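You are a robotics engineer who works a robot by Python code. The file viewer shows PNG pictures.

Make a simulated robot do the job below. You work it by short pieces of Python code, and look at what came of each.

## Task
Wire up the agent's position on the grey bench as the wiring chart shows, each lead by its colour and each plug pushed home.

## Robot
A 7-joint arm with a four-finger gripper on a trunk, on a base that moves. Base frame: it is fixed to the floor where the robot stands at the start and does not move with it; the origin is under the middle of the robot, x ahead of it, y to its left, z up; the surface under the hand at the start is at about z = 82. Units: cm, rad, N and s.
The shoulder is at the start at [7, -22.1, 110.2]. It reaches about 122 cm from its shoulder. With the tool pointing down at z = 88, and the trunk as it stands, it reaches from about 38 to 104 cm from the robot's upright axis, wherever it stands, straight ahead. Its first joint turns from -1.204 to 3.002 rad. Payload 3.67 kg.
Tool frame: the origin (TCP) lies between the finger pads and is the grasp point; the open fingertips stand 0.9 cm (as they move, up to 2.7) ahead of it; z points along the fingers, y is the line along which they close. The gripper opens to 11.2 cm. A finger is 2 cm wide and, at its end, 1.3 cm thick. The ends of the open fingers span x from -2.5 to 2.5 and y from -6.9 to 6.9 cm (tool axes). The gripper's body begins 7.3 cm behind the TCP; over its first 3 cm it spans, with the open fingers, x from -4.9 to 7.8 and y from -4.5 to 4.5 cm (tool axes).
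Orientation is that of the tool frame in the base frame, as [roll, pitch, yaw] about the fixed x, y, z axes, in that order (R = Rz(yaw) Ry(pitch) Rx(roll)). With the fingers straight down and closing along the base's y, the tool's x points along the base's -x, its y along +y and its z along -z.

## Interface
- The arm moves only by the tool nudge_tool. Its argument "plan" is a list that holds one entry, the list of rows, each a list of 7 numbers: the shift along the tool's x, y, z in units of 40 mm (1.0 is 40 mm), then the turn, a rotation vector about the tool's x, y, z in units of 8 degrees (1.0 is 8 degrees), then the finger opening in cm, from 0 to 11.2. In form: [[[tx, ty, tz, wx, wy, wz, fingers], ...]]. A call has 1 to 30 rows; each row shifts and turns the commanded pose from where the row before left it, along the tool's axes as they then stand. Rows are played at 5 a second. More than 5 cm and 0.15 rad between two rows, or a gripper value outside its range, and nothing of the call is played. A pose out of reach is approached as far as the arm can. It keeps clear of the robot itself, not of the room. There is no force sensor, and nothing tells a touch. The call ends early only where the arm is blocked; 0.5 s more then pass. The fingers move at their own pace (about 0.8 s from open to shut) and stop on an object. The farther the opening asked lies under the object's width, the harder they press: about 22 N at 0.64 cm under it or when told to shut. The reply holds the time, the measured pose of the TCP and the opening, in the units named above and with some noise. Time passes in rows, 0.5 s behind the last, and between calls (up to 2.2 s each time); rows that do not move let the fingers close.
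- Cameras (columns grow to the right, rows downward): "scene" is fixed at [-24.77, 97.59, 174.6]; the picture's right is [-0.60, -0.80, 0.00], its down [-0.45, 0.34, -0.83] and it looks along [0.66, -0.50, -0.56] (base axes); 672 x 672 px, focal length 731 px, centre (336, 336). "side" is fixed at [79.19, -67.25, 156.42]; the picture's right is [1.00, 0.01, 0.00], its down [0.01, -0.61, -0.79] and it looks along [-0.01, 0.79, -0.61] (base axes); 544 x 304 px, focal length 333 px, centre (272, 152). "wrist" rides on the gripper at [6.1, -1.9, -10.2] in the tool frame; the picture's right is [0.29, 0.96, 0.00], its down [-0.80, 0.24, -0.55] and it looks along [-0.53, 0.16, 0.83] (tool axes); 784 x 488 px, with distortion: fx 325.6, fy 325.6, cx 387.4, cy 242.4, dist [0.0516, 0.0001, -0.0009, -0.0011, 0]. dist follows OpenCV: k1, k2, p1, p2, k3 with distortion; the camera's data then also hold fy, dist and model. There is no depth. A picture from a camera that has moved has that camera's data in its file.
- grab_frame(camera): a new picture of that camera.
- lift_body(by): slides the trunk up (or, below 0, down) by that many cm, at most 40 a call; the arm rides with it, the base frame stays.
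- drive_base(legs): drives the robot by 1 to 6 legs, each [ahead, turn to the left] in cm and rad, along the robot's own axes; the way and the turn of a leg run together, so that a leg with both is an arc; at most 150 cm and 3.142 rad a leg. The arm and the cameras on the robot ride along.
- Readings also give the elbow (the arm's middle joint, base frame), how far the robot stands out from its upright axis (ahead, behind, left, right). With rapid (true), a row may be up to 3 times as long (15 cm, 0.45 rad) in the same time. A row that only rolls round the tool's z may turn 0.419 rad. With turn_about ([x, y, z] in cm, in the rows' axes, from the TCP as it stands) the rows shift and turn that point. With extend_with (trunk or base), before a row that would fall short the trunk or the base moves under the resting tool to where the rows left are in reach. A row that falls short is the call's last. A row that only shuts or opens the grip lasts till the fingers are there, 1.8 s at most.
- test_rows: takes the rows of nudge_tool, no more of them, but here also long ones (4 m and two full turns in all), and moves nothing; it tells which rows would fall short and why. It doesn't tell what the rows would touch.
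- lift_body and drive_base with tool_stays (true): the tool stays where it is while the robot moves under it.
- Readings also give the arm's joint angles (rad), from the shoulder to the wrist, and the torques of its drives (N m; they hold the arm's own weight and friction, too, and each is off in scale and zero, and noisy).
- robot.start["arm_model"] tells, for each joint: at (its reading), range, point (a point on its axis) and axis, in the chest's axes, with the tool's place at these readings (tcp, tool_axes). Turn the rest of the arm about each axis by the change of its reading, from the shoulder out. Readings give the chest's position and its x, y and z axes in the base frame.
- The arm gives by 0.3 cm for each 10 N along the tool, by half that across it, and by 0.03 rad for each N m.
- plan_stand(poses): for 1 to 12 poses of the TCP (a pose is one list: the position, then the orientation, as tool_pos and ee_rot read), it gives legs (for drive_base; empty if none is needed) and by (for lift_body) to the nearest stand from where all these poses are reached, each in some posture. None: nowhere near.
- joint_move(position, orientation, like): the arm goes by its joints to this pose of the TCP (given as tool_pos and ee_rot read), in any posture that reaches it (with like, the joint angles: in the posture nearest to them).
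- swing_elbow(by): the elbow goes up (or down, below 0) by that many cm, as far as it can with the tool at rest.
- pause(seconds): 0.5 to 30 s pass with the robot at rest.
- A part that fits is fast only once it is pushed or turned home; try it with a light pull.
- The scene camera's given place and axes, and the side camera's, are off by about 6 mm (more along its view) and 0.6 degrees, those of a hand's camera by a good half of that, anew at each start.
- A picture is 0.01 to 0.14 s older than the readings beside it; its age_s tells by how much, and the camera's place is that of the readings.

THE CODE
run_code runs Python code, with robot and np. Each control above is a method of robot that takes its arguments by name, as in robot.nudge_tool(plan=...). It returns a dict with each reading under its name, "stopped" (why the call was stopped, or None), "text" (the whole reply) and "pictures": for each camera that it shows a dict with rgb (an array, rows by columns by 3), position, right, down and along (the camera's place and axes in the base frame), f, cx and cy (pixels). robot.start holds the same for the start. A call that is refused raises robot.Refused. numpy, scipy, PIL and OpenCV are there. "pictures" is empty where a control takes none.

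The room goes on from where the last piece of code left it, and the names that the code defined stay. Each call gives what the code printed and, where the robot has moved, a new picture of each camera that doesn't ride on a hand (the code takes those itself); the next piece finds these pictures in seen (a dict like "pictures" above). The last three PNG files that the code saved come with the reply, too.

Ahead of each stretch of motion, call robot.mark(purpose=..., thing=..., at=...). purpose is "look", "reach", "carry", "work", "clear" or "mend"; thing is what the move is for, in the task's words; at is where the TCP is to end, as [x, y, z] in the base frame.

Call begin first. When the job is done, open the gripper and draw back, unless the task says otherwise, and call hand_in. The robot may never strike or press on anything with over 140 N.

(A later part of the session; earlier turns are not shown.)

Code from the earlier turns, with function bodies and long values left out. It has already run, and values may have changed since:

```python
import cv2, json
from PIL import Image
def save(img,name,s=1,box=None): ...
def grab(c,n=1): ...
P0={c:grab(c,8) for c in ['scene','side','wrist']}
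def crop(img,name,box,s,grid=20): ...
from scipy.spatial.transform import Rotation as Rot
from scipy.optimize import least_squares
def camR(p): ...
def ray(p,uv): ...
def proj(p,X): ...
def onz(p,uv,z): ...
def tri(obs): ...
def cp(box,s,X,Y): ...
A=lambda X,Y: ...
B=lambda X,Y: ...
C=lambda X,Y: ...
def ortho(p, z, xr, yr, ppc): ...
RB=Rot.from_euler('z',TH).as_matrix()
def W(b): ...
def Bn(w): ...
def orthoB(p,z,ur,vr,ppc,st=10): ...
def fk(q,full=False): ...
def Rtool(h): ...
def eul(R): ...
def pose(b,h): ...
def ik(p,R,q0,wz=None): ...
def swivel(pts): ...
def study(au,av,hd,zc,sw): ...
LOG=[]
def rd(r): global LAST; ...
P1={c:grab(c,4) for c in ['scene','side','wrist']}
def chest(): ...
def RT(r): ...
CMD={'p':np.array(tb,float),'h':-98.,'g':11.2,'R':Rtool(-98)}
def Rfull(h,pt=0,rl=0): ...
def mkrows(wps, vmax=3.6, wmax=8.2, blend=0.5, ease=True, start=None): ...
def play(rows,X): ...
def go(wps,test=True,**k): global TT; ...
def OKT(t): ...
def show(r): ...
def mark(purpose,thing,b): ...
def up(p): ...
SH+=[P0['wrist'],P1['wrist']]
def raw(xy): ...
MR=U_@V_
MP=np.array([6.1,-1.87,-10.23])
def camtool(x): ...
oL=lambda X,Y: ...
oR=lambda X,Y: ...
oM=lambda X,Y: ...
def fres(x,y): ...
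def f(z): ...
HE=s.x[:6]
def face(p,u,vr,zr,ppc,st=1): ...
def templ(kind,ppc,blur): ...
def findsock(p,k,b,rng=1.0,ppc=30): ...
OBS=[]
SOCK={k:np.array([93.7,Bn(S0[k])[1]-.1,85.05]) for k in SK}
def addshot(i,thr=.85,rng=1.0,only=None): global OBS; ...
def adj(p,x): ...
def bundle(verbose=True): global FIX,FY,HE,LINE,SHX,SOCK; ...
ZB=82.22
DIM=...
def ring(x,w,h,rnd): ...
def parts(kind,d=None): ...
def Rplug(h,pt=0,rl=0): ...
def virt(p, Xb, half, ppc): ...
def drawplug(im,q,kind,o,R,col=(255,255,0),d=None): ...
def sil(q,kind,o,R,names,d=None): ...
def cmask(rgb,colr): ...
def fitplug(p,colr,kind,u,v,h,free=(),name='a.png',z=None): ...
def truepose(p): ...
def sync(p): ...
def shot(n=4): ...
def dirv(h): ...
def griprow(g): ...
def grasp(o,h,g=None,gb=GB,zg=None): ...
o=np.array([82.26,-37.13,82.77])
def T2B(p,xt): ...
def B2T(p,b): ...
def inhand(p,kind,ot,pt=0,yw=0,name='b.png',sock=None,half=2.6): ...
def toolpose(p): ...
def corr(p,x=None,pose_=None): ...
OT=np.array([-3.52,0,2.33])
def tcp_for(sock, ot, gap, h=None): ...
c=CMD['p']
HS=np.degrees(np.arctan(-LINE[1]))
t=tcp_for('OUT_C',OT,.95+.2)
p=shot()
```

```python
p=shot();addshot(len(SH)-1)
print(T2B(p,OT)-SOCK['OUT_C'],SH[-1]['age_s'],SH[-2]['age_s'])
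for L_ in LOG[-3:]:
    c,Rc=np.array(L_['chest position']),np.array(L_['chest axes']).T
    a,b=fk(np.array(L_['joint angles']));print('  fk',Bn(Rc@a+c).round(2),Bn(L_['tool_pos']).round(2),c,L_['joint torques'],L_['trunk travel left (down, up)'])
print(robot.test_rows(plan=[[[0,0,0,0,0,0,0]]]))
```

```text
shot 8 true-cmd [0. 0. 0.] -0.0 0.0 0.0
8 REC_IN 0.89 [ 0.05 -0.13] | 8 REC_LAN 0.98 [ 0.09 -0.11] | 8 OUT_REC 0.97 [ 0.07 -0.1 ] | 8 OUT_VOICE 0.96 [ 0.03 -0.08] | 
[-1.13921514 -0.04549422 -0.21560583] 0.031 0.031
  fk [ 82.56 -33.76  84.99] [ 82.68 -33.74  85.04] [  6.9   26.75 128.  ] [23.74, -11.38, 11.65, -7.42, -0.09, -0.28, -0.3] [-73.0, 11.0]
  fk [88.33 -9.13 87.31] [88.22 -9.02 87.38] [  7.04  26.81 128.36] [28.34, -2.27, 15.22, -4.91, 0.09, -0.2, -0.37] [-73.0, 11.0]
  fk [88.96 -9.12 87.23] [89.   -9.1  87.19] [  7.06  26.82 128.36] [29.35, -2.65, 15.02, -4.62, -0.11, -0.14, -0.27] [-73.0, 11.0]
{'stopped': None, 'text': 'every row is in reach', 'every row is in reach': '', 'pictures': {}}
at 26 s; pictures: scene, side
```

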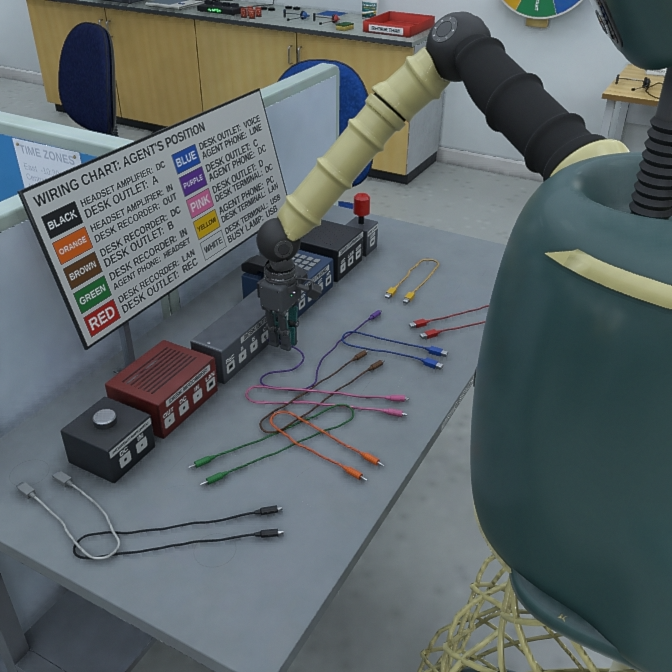

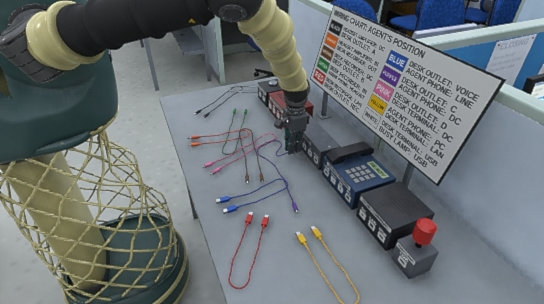

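```python
def refine(i,sp=.07,sr=.0015):
    p=SH[i];p.pop('tool',None);t,R=toolpose(p);l=[(k,uv) for c,k,uv in OBS if c==i]
    if not l: return corr(p)
    X=W([SOCK[k] for k,_ in l]);U=np.array([u for _,u in l])
    cam=lambda x:corr(p,None,(t+x[:3],Rot.from_rotvec(x[3:]).as_matrix()@R))
    s=least_squares(lambda x:np.r_[(proj(cam(x),X)-U).ravel()/.3,x[:3]/sp,x[3:]/sr],np.zeros(6),loss='soft_l1')
    print('refined by',Bn(s.x[:3]).round(2),s.x[3:].round(4));return cam(s.x)
OBS=[o for o in OBS if o[0]!=8]
p=refine(7);print(T2B(p,OT)-SOCK['OUT_C']);sync(p)
mark('work','push the purple plug home in desk outlet C',tcp_for('OUT_C',OT,0))
def steps(pts,g=0):
    rows=[];X=[];s=dict(CMD)
    for w in pts:
        w=tuple(w)+((HS,g) if len(w)==3 else ())
        r_,x_=mkrows([w],ease=False,start=s,vmax=4.5);rows+=r_;X+=list(x_[1:] if X else x_);x=x_[-1];s=dict(p=x[:3],h=x[3],g=x[4],pt=x[5],rl=x[6])
    r=play(rows,np.array(X));show(r);return r
steps([tcp_for('OUT_C',OT,g_) for g_ in(1.1,1.0,.6,.2,-.05,-.25)])
p=shot();addshot(len(SH)-1);p=refine(len(SH)-1)
inhand(p,'dc',OT,sock='OUT_C');print(T2B(p,OT)-SOCK['OUT_C'],LAST['joint torques'])
```

```text
refined by [ 0.02 -0.05  0.06] [0.0018 0.0004 0.0006]
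[-1.11690094 -0.09217621 -0.1501807 ]
true-cmd [ 0.02 -0.05  0.06] 0.03 -0.02 -0.1
t 27.7 cmd [90.35 -9.01 87.4 ] 0.1 read [90.29 -8.81 87.27] w 0.03 q [2.009, 0.637, 0.499, 1.761, -1.269, -0.757, 0.792] chest z 128.24
shot 9 true-cmd [ 0.01 -0.07 -0.13] 0.01 -0.28 0.21
9 REC_LAN 0.97 [ 0.11 -0.12] | 9 OUT_REC 0.96 [ 0.02 -0.09] | 9 OUT_D 0.97 [-0.11 -0.03] | 9 OUT_VOICE 0.96 [-0.08 -0.01] | 
refined by [0.03 0.09 0.  ] [ 0.0002  0.0001 -0.0024]
[ 0.30370416  0.00264428 -0.10476136] [29.73, -3.0, 14.72, -5.69, -0.18, -0.14, -0.32]
at 28 s; pictures: scene, side, b.png
```

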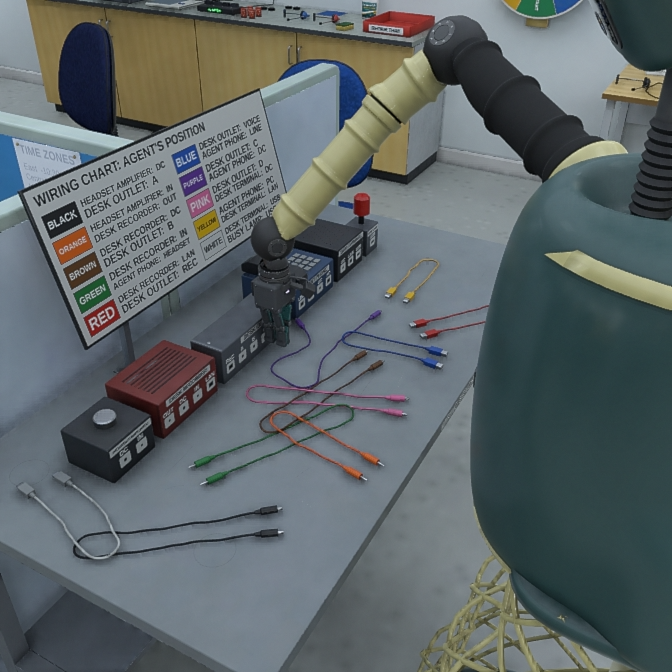

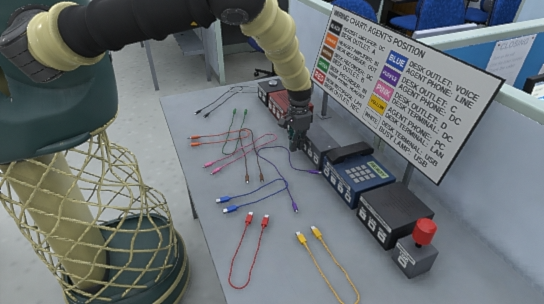

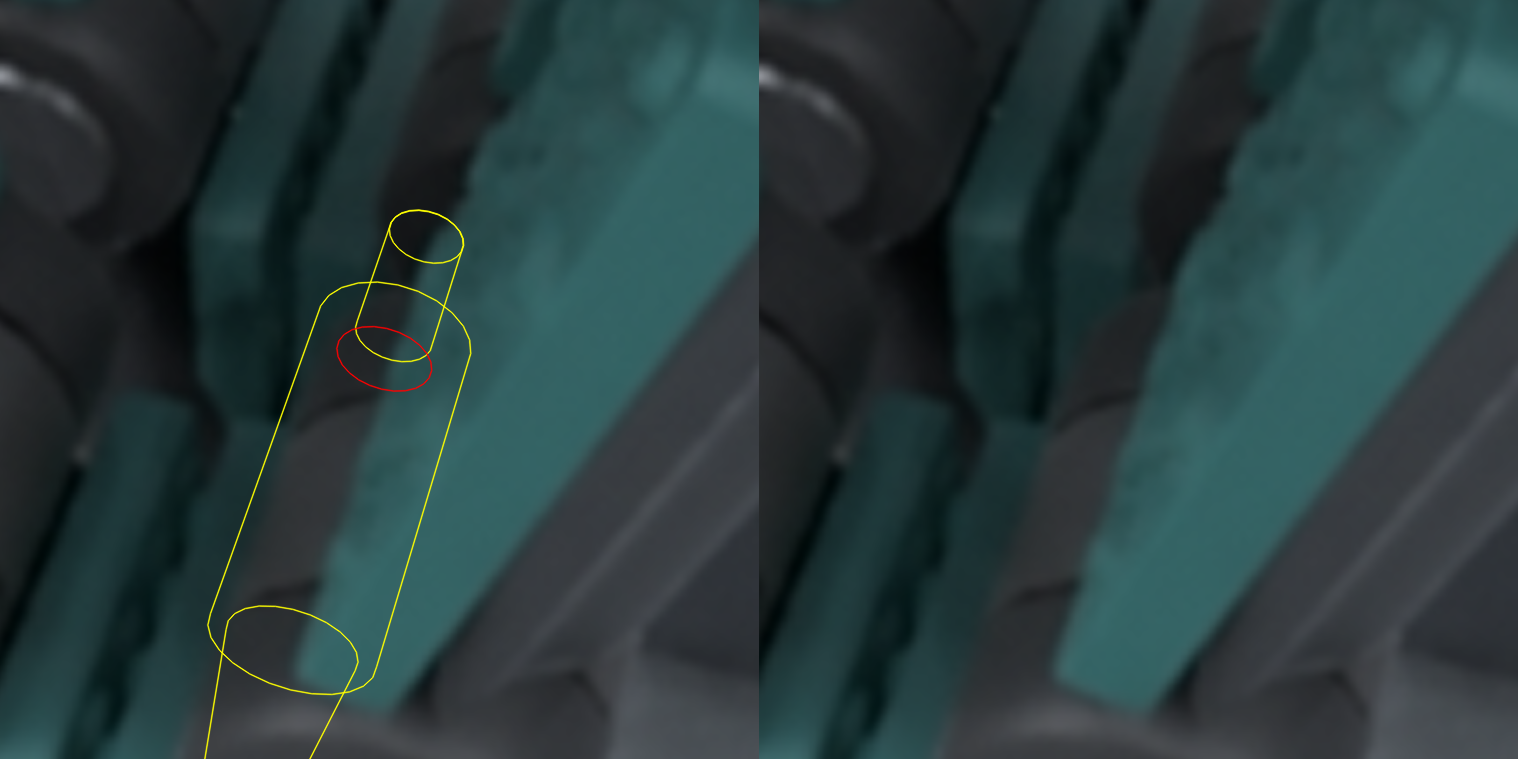

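```python
def fixed(n=3):
    global PS,PD
    PS=adj(grab('scene',n),FIX['scene']);PD=adj(grab('side',n),FIX['side'])
def top(name='c.png',ur=(50,112),vr=(-75,58),ppc=11):
    fixed();Image.fromarray(np.vstack([orthoB(p_,ZB+.4,ur,vr,ppc) for p_ in(PS,PD)])).save(name)
save(up(p),'a.png',1.7);top()
bundle()
q7=SHX[7];q6=SHX[6]
Image.fromarray(np.vstack([face(q,SOCK['OUT_C'][0],(-24,6),(81,88),50) for q in(SHX[6],SHX[7],SHX[9])])).save('b.png')
```

```text
HE [ 0.2463 -0.0026  0.0936 -0.0018  0.0029  0.0023] [0.0449 0.0243 0.0831 0.0012 0.0015 0.0013] [5.58 1.62 0.9  2.66 2.47 0.51]
line [ 9.36125e+01 -1.70000e-03  8.50432e+01] [0.0532 0.0013 0.1006]
v [ 34.75  30.54  22.95  18.72  14.5   10.32   3.6   -0.61  -4.82  -9.02
 -13.23 -17.41 -24.58 -28.77 -32.97 -37.17 -44.65 -48.84 -53.04 -61.33] [-4.21 -7.59 -4.23 -4.22 -4.18 -6.72 -4.21 -4.2  -4.2  -4.22 -4.18 -7.17
 -4.19 -4.2  -4.2  -7.49 -4.18 -4.2  -8.29]
{'scene': array([-0.104, -0.395, -0.144, -0.006,  0.006, -0.002]), 'side': array([-0.097, -0.073,  0.295, -0.002, -0.002,  0.004])}
0 [ 0.01 -0.01  0.02] [-0.0002 -0.0008  0.0004]
1 [-0.02  0.01 -0.01] [-0.0001  0.0008 -0.0001]
2 [-0.02 -0.   -0.  ] [-0.0003  0.      0.0006]
4 [-0.03  0.02 -0.01] [ 0.0002  0.0002 -0.0002]
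5 [ 0.01 -0.03 -0.  ] [ 0.  0. -0.]
6 [ 0.02  0.01 -0.02] [-0.0011 -0.0004 -0.0005]
7 [ 0.01 -0.05  0.05] [0.001  0.0003 0.0006]
9 [ 0.03  0.07 -0.01] [ 0.0006  0.0002 -0.0015]
rms 0.36 max 2.4
at 28 s; pictures: a.png, c.png, b.png
```

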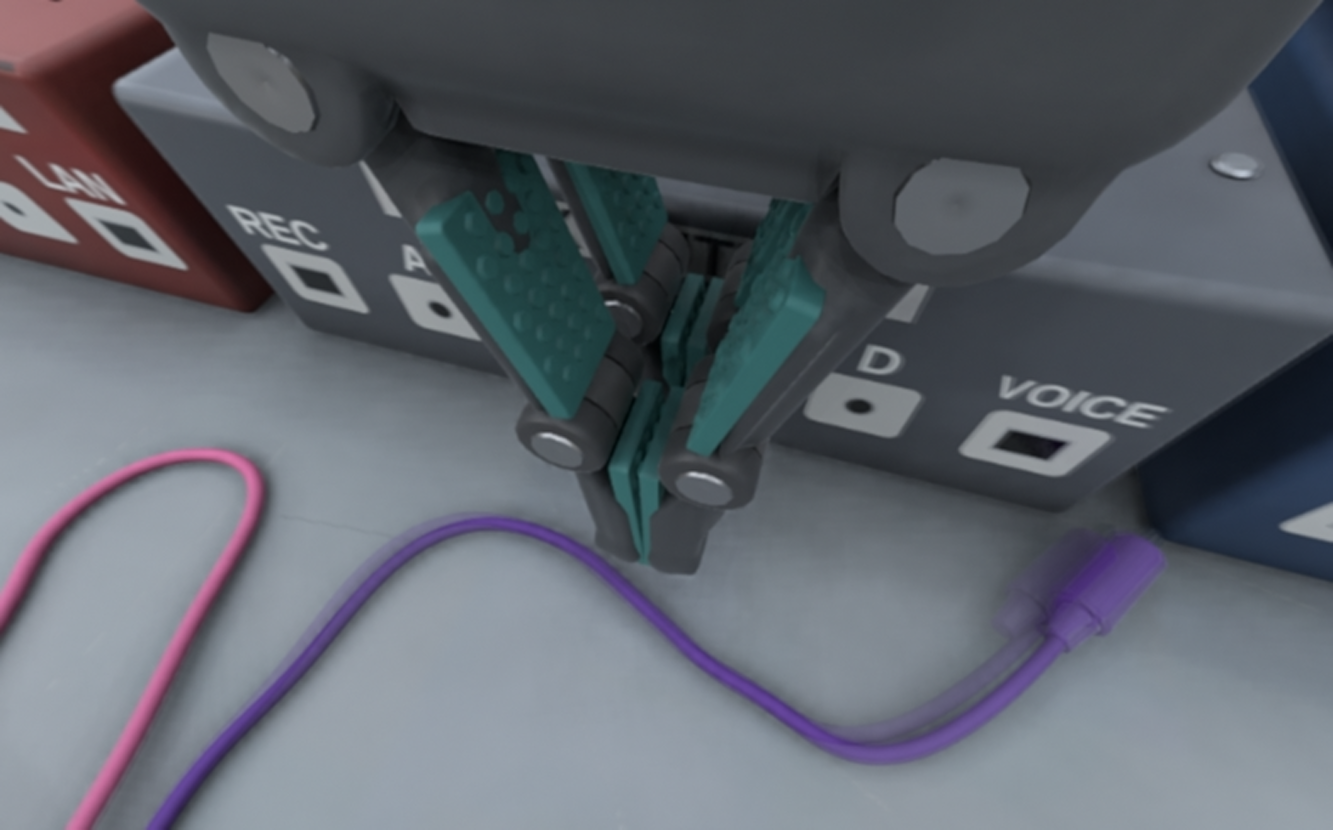

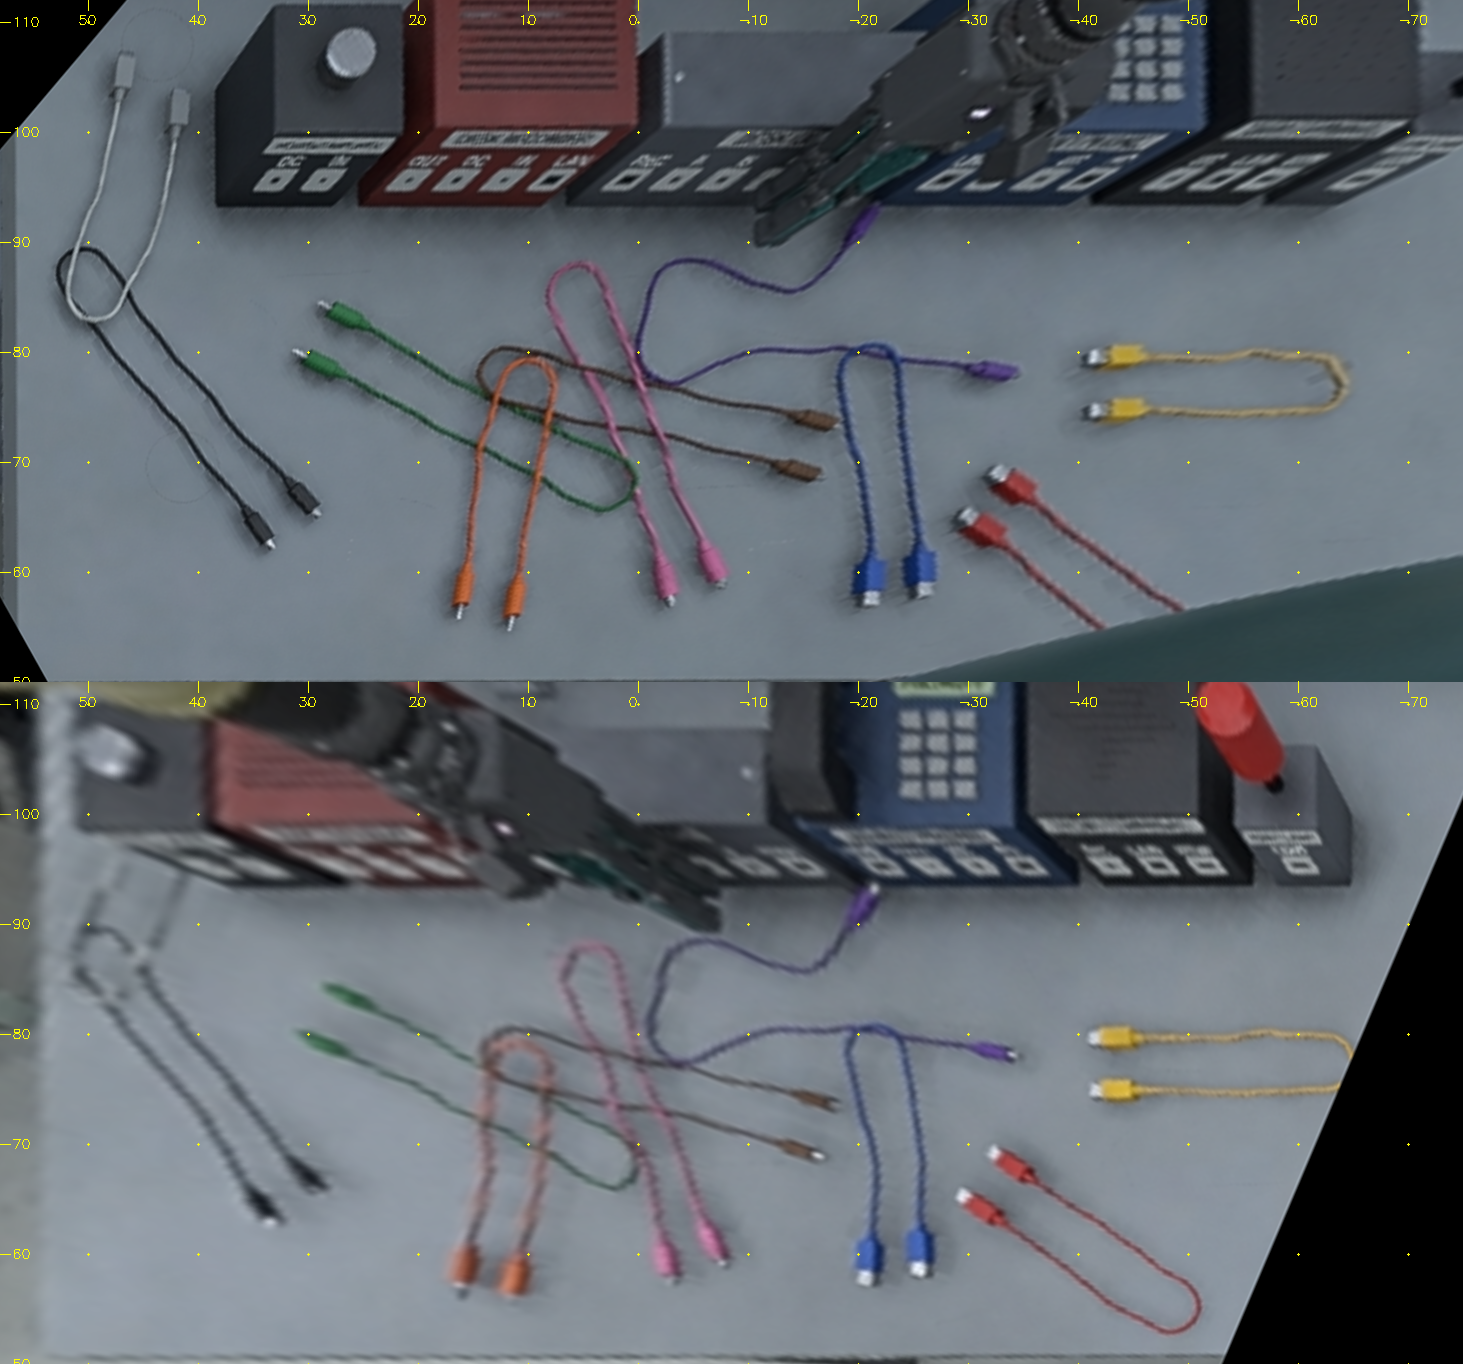

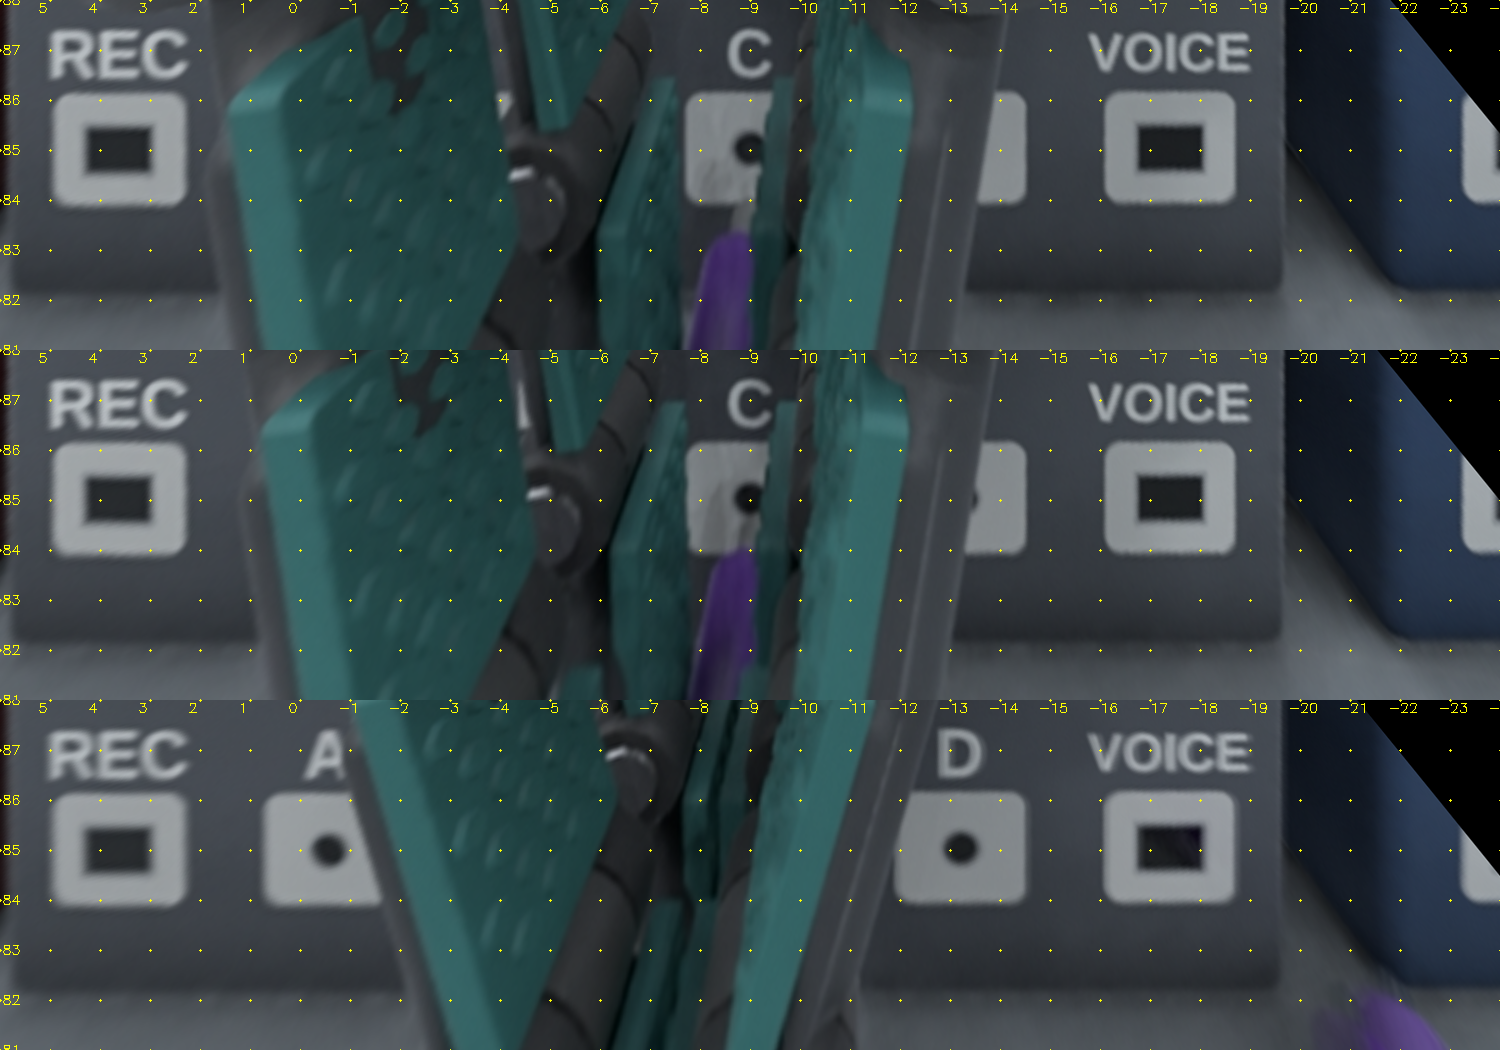

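```python
def sweep(pa,pb,ur,vr,zs=np.arange(81.4,83.6,.05),ch=None,hp=12):
    out=[]
    for z in zs:
        ims=[]
        for p_ in(pa,pb):
            im=orthoB(p_,z,ur,vr,25,0).astype(np.float32)
            g=im.mean(2) if ch is None else im.max(2)-im.min(2)
            g=cv2.GaussianBlur(g,(0,0),2)-cv2.GaussianBlur(g,(0,0),hp);g-=g.mean();ims.append(g/np.linalg.norm(g))
        out.append((ims[0]*ims[1]).sum())
    i=np.argmax(out);return round(zs[i],2),round(float(out[i]),2)
print('red cable 2-4',sweep(SHX[2],SHX[4],(57,65.5),(-46,-38),ch=1))
print('red plug 2-4',sweep(SHX[2],SHX[4],(65.5,70.5),(-37,-32),ch=1),'2-5',sweep(SHX[2],SHX[5],(67.8,70.5),(-35,-32),ch=1))
print('purpleB cable 2-5',sweep(SHX[2],SHX[5],(77.6,80.2),(-32,-28.5),ch=1),'plug',sweep(SHX[2],SHX[5],(76.7,79),(-37,-32.5),ch=1))
print('yellow cable 2-4',sweep(SHX[2],SHX[4],(79,81),(-51,-47),ch=1))
for nm,ur,vr in[('scr a',(70,76),(-45,-38)),('scr b',(83.6,89),(-38,-33)),('scr c',(72,76.5),(-36,-32))]:
    print(nm,sweep(SHX[2],SHX[4],ur,vr,hp=6),sweep(SHX[2],SHX[5],ur,vr,hp=6))
S0s=adj(P0['scene'],FIX['scene']);D0s=adj(P0['side'],FIX['side'])
print('blue cables scene-side',sweep(S0s,D0s,(65,78),(-28,-18),ch=1),'pink',sweep(S0s,D0s,(80,89),(0,9),ch=1),'purple loop',sweep(S0s,D0s,(82,89),(-10,-4),ch=1),'wrist0-scene pink',sweep(S0s,SHX[0],(80,89),(0,9),ch=1),'w0-side',sweep(D0s,SHX[0],(80,89),(0,9),ch=1))
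print('pink loop 7-scene',sweep(SHX[9],PS,(84,89),(2,9),ch=1),'9-side',sweep(SHX[9],PD,(84,89),(2,9),ch=1),'9-w1',sweep(SHX[9],SHX[1],(84,89),(2,9),ch=1))
print('plugB scene-side',sweep(PS,PD,(76,80),(-36,-29),ch=1),'plugA',sweep(PS,PD,(89,93.3),(-23,-18),ch=1))
g_=[cv2.normalize(cv2.cvtColor(orthoB(SHX[i],82.1,(68,93),(-46,-26),28,2),cv2.COLOR_RGB2GRAY).astype(np.float32),None) for i in(2,4)]
p=corr(grab('wrist',4));print(truepose(p),truepose(SH[9]))
q=virt(p,(92,-20.5,82.6),3.5,110);Image.fromarray(np.hstack([q['rgb'],virt(SHX[9],SOCK['OUT_VOICE'],1.75,220)['rgb']])).save('a.png')
Image.fromarray(np.hstack([np.clip((orthoB(SHX[i],82.1,(68,93),(-46,-26),28,2).astype(float)-110)*3.5,0,255).astype(np.uint8) for i in(2,4,5)])).save('b.png')
```

```text
red cable 2-4 (np.float64(83.55), 0.05)
red plug 2-4 (np.float64(82.7), 0.9) 2-5 (np.float64(81.5), 0.63)
purpleB cable 2-5 (np.float64(82.85), 0.99) plug (np.float64(83.0), 0.98)
yellow cable 2-4 (np.float64(82.05), 1.0)
scr a (np.float64(82.65), 0.25) (np.float64(82.05), 0.08)
scr b (np.float64(81.4), 0.17) (np.float64(81.4), 0.03)
scr c (np.float64(81.85), 0.84) (np.float64(81.9), 0.86)
blue cables scene-side (np.float64(82.25), 0.79) pink (np.float64(82.2), 0.33) purple loop (np.float64(82.15), 0.67) wrist0-scene pink (np.float64(82.15), 0.84) w0-side (np.float64(82.25), 0.43)
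pink loop 7-scene (np.float64(82.15), 0.85) 9-side (np.float64(81.75), 0.48) 9-w1 (np.float64(82.45), 0.66)
plugB scene-side (np.float64(82.65), 0.73) plugA (np.float64(82.7), 0.74)
(array([90.3635831 , -9.07643875, 87.27282918]), np.float64(0.09712102788648783), np.float64(-0.2784643244650778), np.float64(0.2147896563065633)) (array([90.3635831 , -9.07643875, 87.27282918]), np.float64(0.09712102788648783), np.float64(-0.2784643244650778), np.float64(0.2147896563065633))
at 28 s; pictures: a.png, b.png
```

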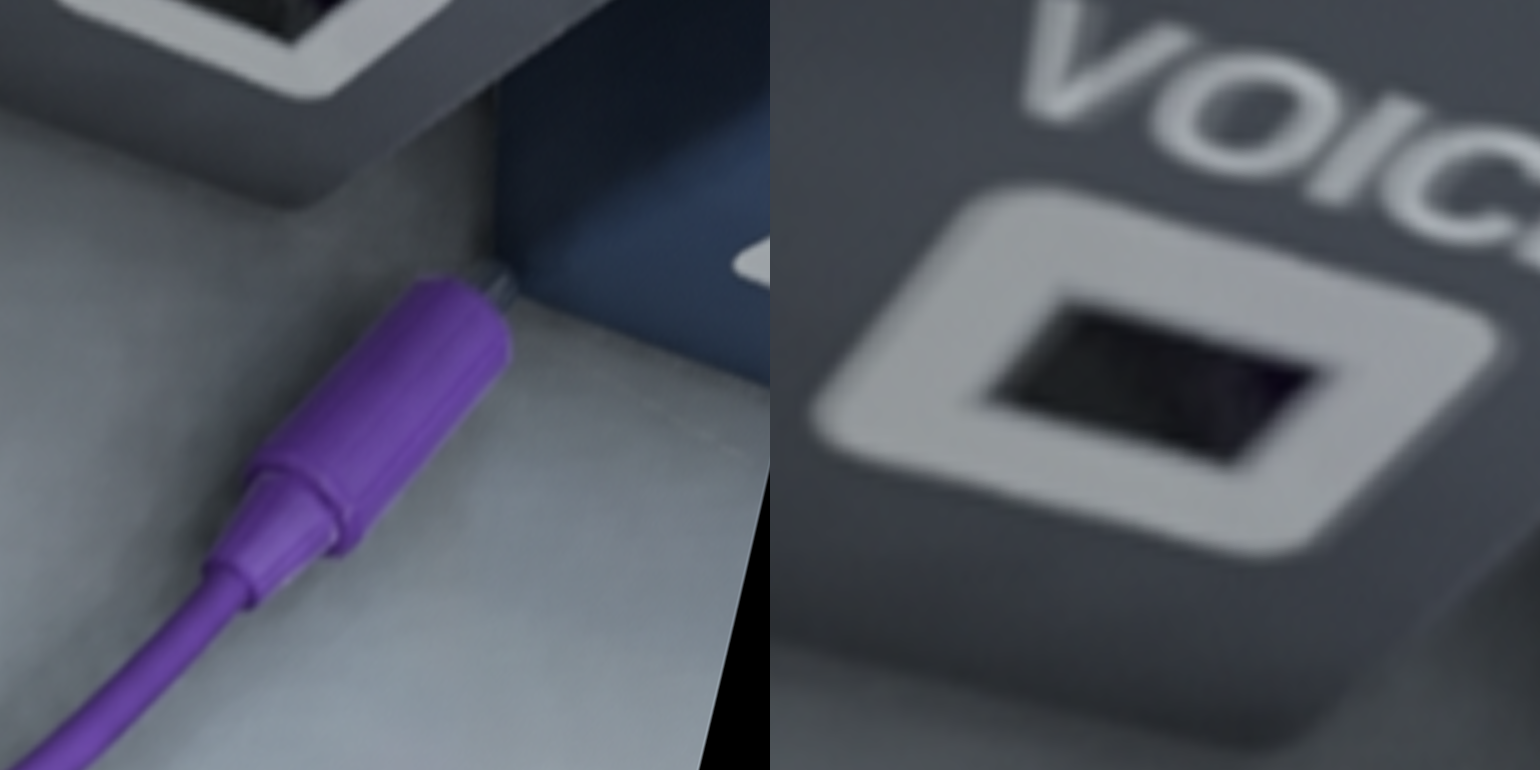

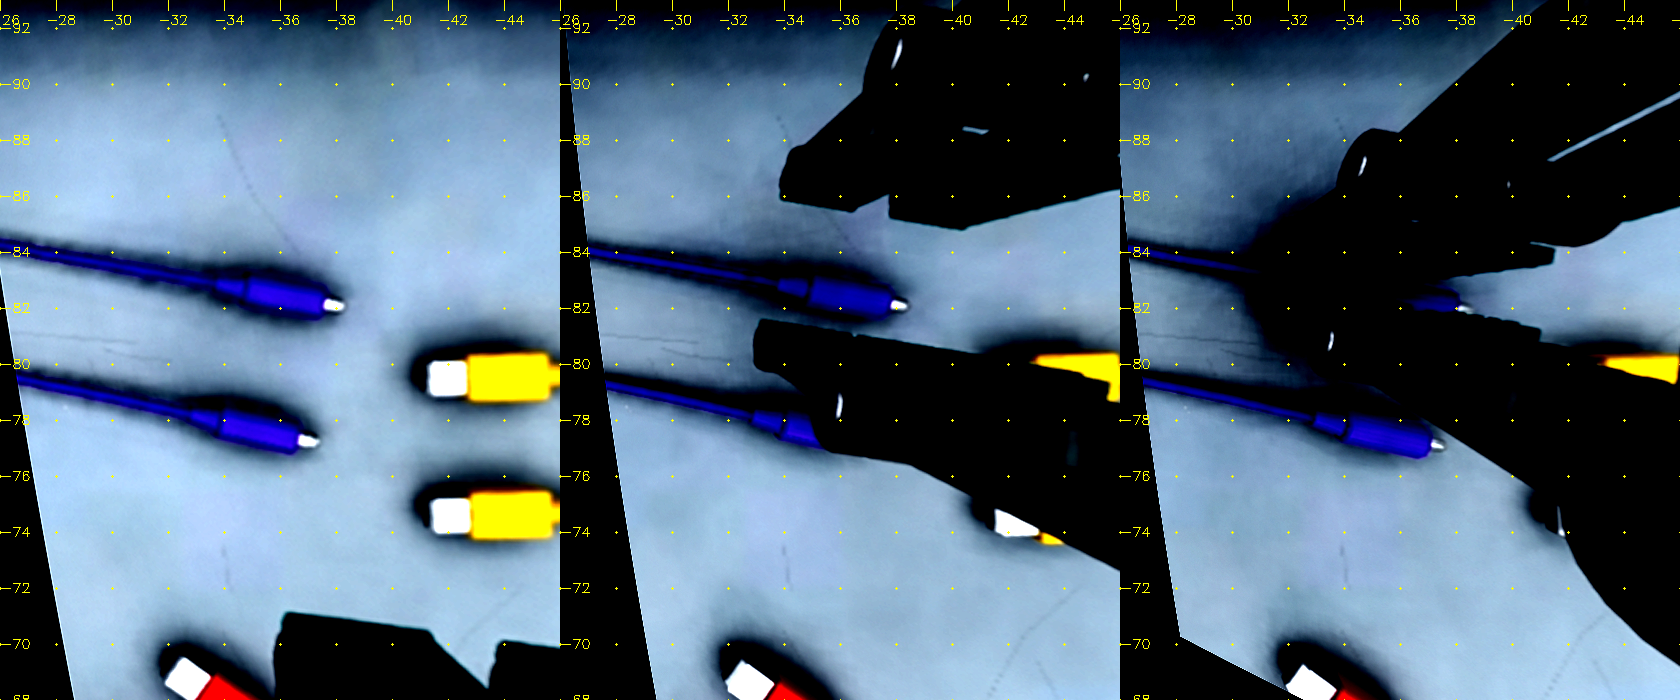

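```python
ZB=82.03
for k in('dc','jack'): DIM[k].update(w=1.2,h=1.2)
DIM['dc']['nl']=.9
def grab(c,n=1):
    ims=[];robot.grab_frame(camera=c);ps=[robot.grab_frame(camera=c)['pictures'][c] for i in range(n)]
    p=dict(ps[-1]);last=p['rgb'].astype(np.float32)
    p['rgb']=np.clip(np.mean([x['rgb'] for x in ps if np.allclose(x['position'],p['position'],atol=.015)],0)+.5,0,255).astype(np.uint8);return p
SH[9]['rgb']=grab('wrist',4)['rgb'];addshot(9);p=refine(9);sync(p)
oA,hA=fitplug(p,'purple','dc',92.6,-21.3,-40,name='a.png')
im=orthoB(p,ZB+.5,(82,96),(-28,-10),55,1);Image.fromarray(im).save('b.png')
inhand(refine(7),'dc',B2T(SH[5],fitplug(SHX[4],'purple','dc',82.2,-37.1,-100,name=None)[0])*[1,0,1],name='c.png',sock='OUT_C')
print(B2T(SH[5],fitplug(SHX[4],'purple','dc',82.2,-37.1,-100,name=None)[0]))
```

```text
9 REC_LAN 0.97 [ 0.14 -0.09] | 9 OUT_REC 0.96 [ 0.06 -0.07] | 9 OUT_D 0.96 [-0.05 -0.02] | 9 OUT_VOICE 0.97 [-0.07 -0.01] | 
refined by [ 0.05  0.05 -0.03] [ 0.0006  0.0003 -0.0015]
true-cmd [ 0.05  0.05 -0.03] -0.09 -0.0 -0.04
purple front [ 92.76 -21.13  82.63] h -35.5 fill 0.98 {}
refined by [ 0.01 -0.05  0.05] [0.001  0.0003 0.0006]
purple front [ 82.23 -37.13  82.63] h -100.2 fill 0.98 {}
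purple front [ 82.23 -37.13  82.63] h -100.2 fill 0.98 {}
[-3.55906281  0.16505214  2.47285088]
at 28 s; pictures: a.png, b.png, c.png
```

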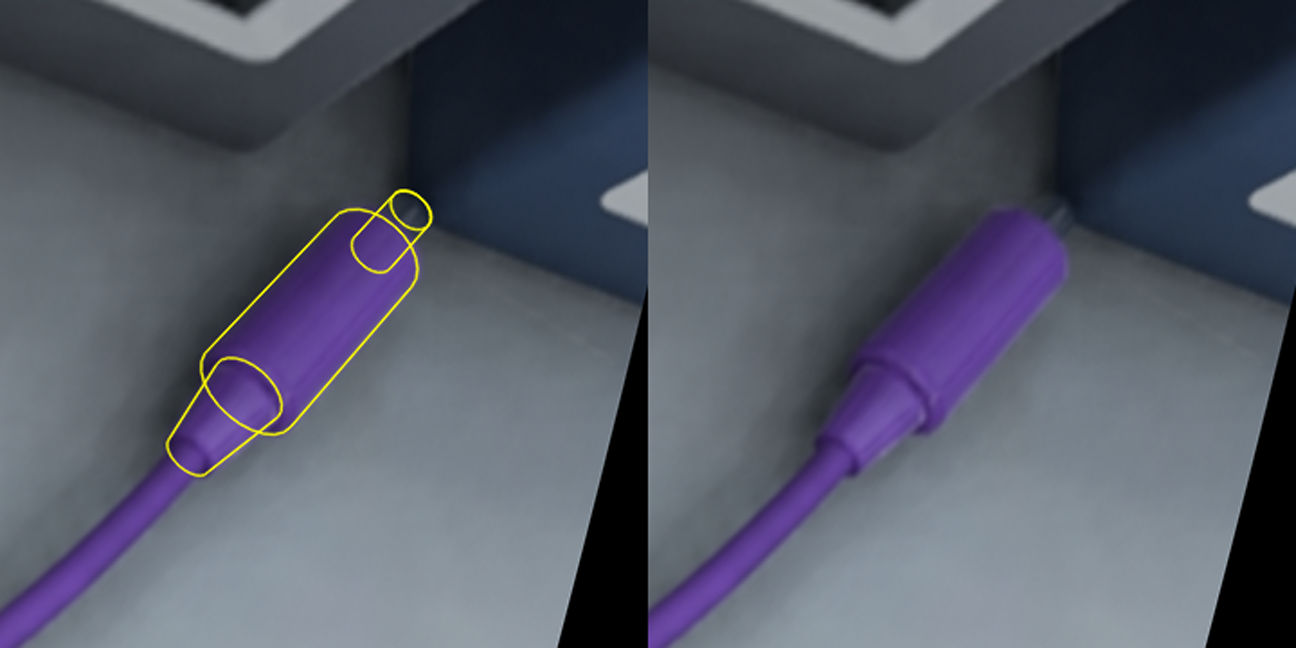

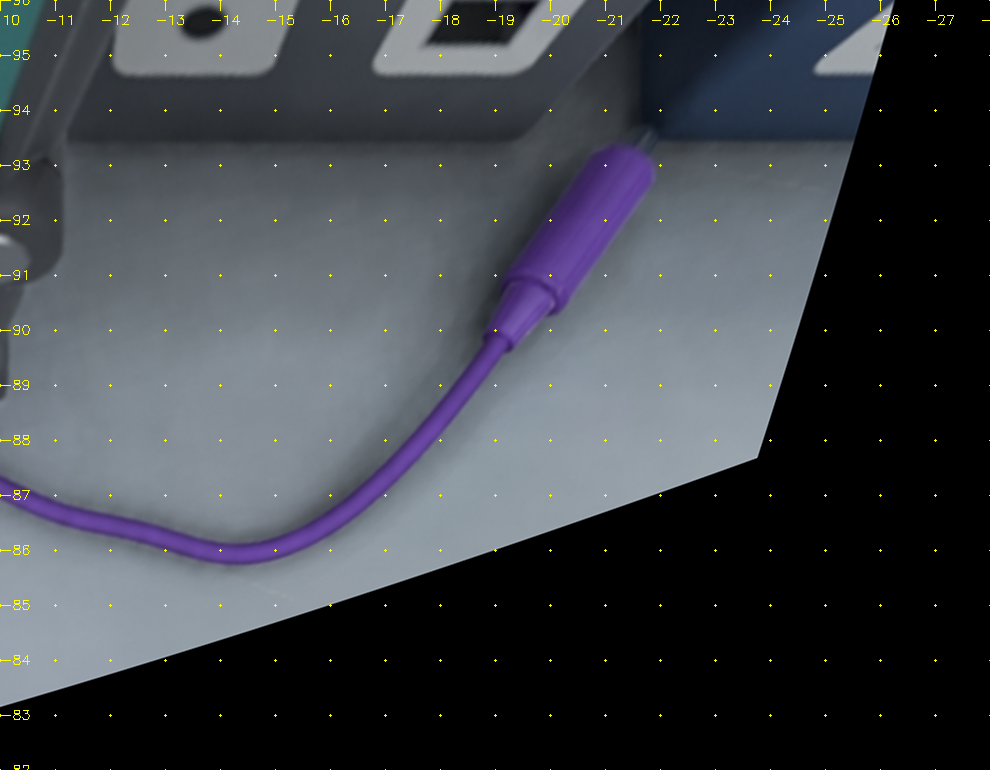

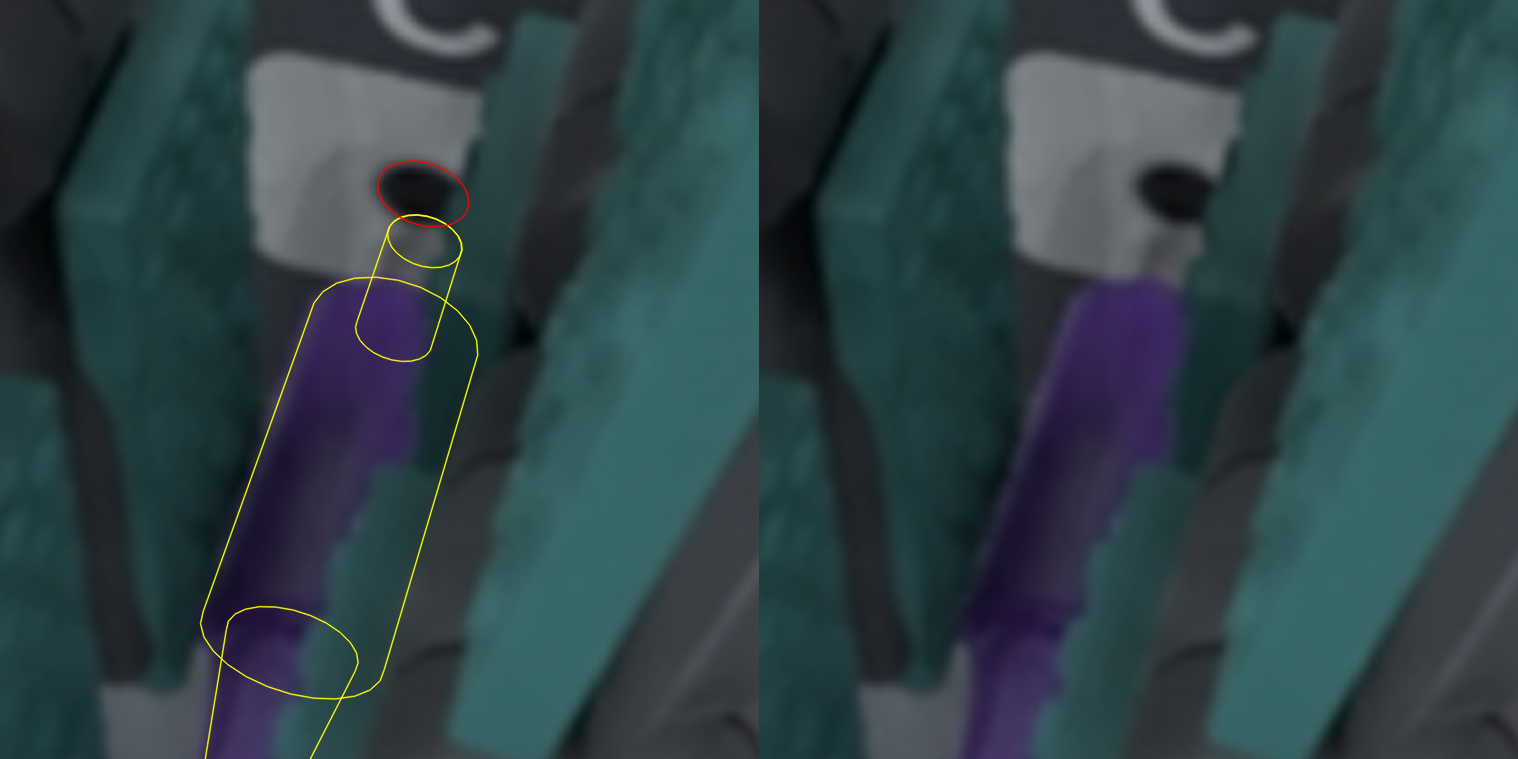

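```python
ct=camtool(HE)
def onx(XY,s,x):
    v=ray(ct,raw(((XY[0]+.5)/s-.5,(XY[1]+.5)/s-.5)))[0];return (ct['position']+v*(x-ct['position'][0])/v[0]).round(2)
for n,XY in[('L knuckle outer',(425,372)),('L knuckle ctr',(458,391)),('L tip outer',(503,470)),('L prox mid',(400,300)),('L prox top',(358,215)),('L prox top2',(322,150)),('R knuckle outer',(706,425)),('R knuckle ctr',(656,443)),('R tip outer',(640,512)),('R prox',(760,335)),('R prox top',(818,255))]:
    print(n,onx(XY,1.5,2.5))
print(onx((843,182),1.5,3.2),onx((232,75),1.5,3.2))
crop(P1['scene']['rgb'],'a.png',(80,140,260,355),5)
for nm,a,b in[('handset front top L',B(478,718),C(487,505)),('handset front top R',B(541,660),C(527,558)),('handset crest R',B(478,620),C(575,505)),('handset crest L',B(420,660),C(530,468)),('lamp top',B(922,103),C(1092,925)),('lamp bottom front',B(945,250),C(1025,1020))]:
    X,e=tri([(S0s,a),(D0s,b)]);print(nm,Bn(X).round(1),e)
```

```text
L knuckle outer [ 2.5   2.56 -2.5 ]
L knuckle ctr [ 2.5   2.01 -2.07]
L tip outer [2.5  1.72 1.73]
L prox mid [ 2.5   2.3  -4.59]
L prox top [ 2.5   2.28 -6.14]
L prox top2 [ 2.5   2.31 -6.98]
R knuckle outer [ 2.5  -2.55 -3.2 ]
R knuckle ctr [ 2.5  -1.86 -2.11]
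R tip outer [ 2.5  -1.87  1.88]
R prox [ 2.5  -2.72 -5.6 ]
R prox top [ 2.5  -2.88 -6.88]
[ 3.2  -2.62 -8.09] [ 3.2   2.05 -8.08]
handset front top L [ 93.6 -23.1  91.5] [array([-0.1, -0.1]), array([-0.1,  0.1])]
handset front top R [ 93.7 -27.5  91.3] [array([0.6, 0.6]), array([ 0.4, -0.4])]
handset crest R [ 96.2 -26.9  93. ] [array([-1.4, -1.5]), array([-1.1,  1.1])]
handset crest L [ 95.9 -23.2  93.1] [array([-0.6, -0.7]), array([-0.5,  0.5])]
lamp top [ 97.2 -61.3  97.6] [array([0.4, 0.5]), array([ 0.6, -0.6])]
lamp bottom front [ 96.  -61.   92.1] [array([0.2, 0.3]), array([ 0.3, -0.3])]
at 28 s; pictures: a.png
```

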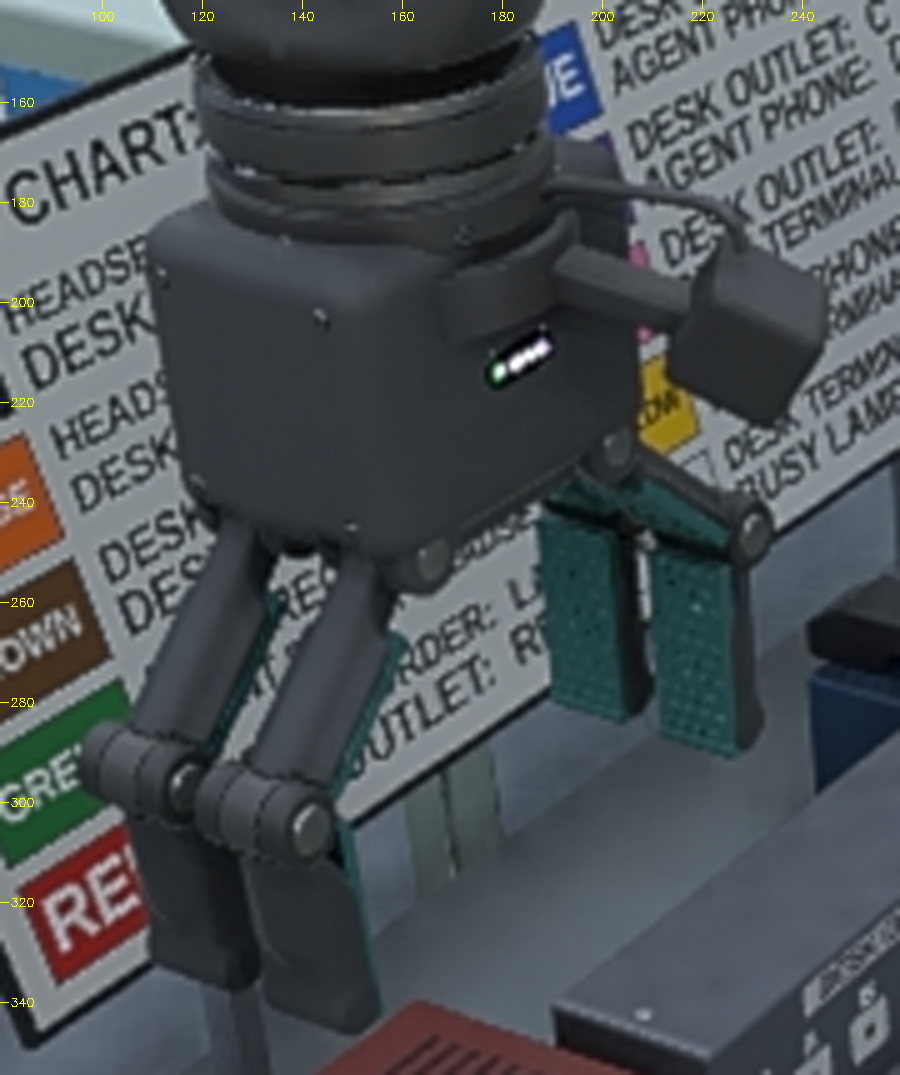

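```python
GB=3.0;ZG=ZB+2.62
t=oA-4.4*dirv(hA)
mark('mend','purple plug that slipped out',(t[0],t[1],ZG))
go([(88.5,-12,87.6,-10,2.3),(t[0],t[1],86.9,hA,2.3)],vmax=2.5,wmax=6)
p=shot();addshot(len(SH)-1);p=refine(len(SH)-1);sync(p)
save(up(p),'a.png',1.5)
q=virt(p,oA,3.2,120);im=q['rgb'].copy();drawplug(im,q,'dc',oA,Rplug(hA));Image.fromarray(np.hstack([im,q['rgb']])).save('b.png');print(B2T(p,oA))
```

```text
t 30.0 cmd [ 89.17 -18.57  86.9 ] -35.5 read [ 89.13 -18.52  87.07] w 2.28 q [2.079, 0.719, 0.365, 1.74, -1.197, -0.717, 1.223] chest z 128.11
shot 10 true-cmd [0.13 0.15 0.21] 0.01 -0.09 0.01
10 OUT_C 0.98 [0.06 0.02] | 10 PH_PC 0.99 [ 0.01 -0.03] | 
refined by [ 0.01 -0.06 -0.02] [-0.0007 -0.0003  0.0005]
true-cmd [ 0.01 -0.06 -0.02] 0.03 -0.02 0.04
[-4.3279696  -0.157273    4.46945795]
at 30 s; pictures: scene, side, a.png, b.png
```

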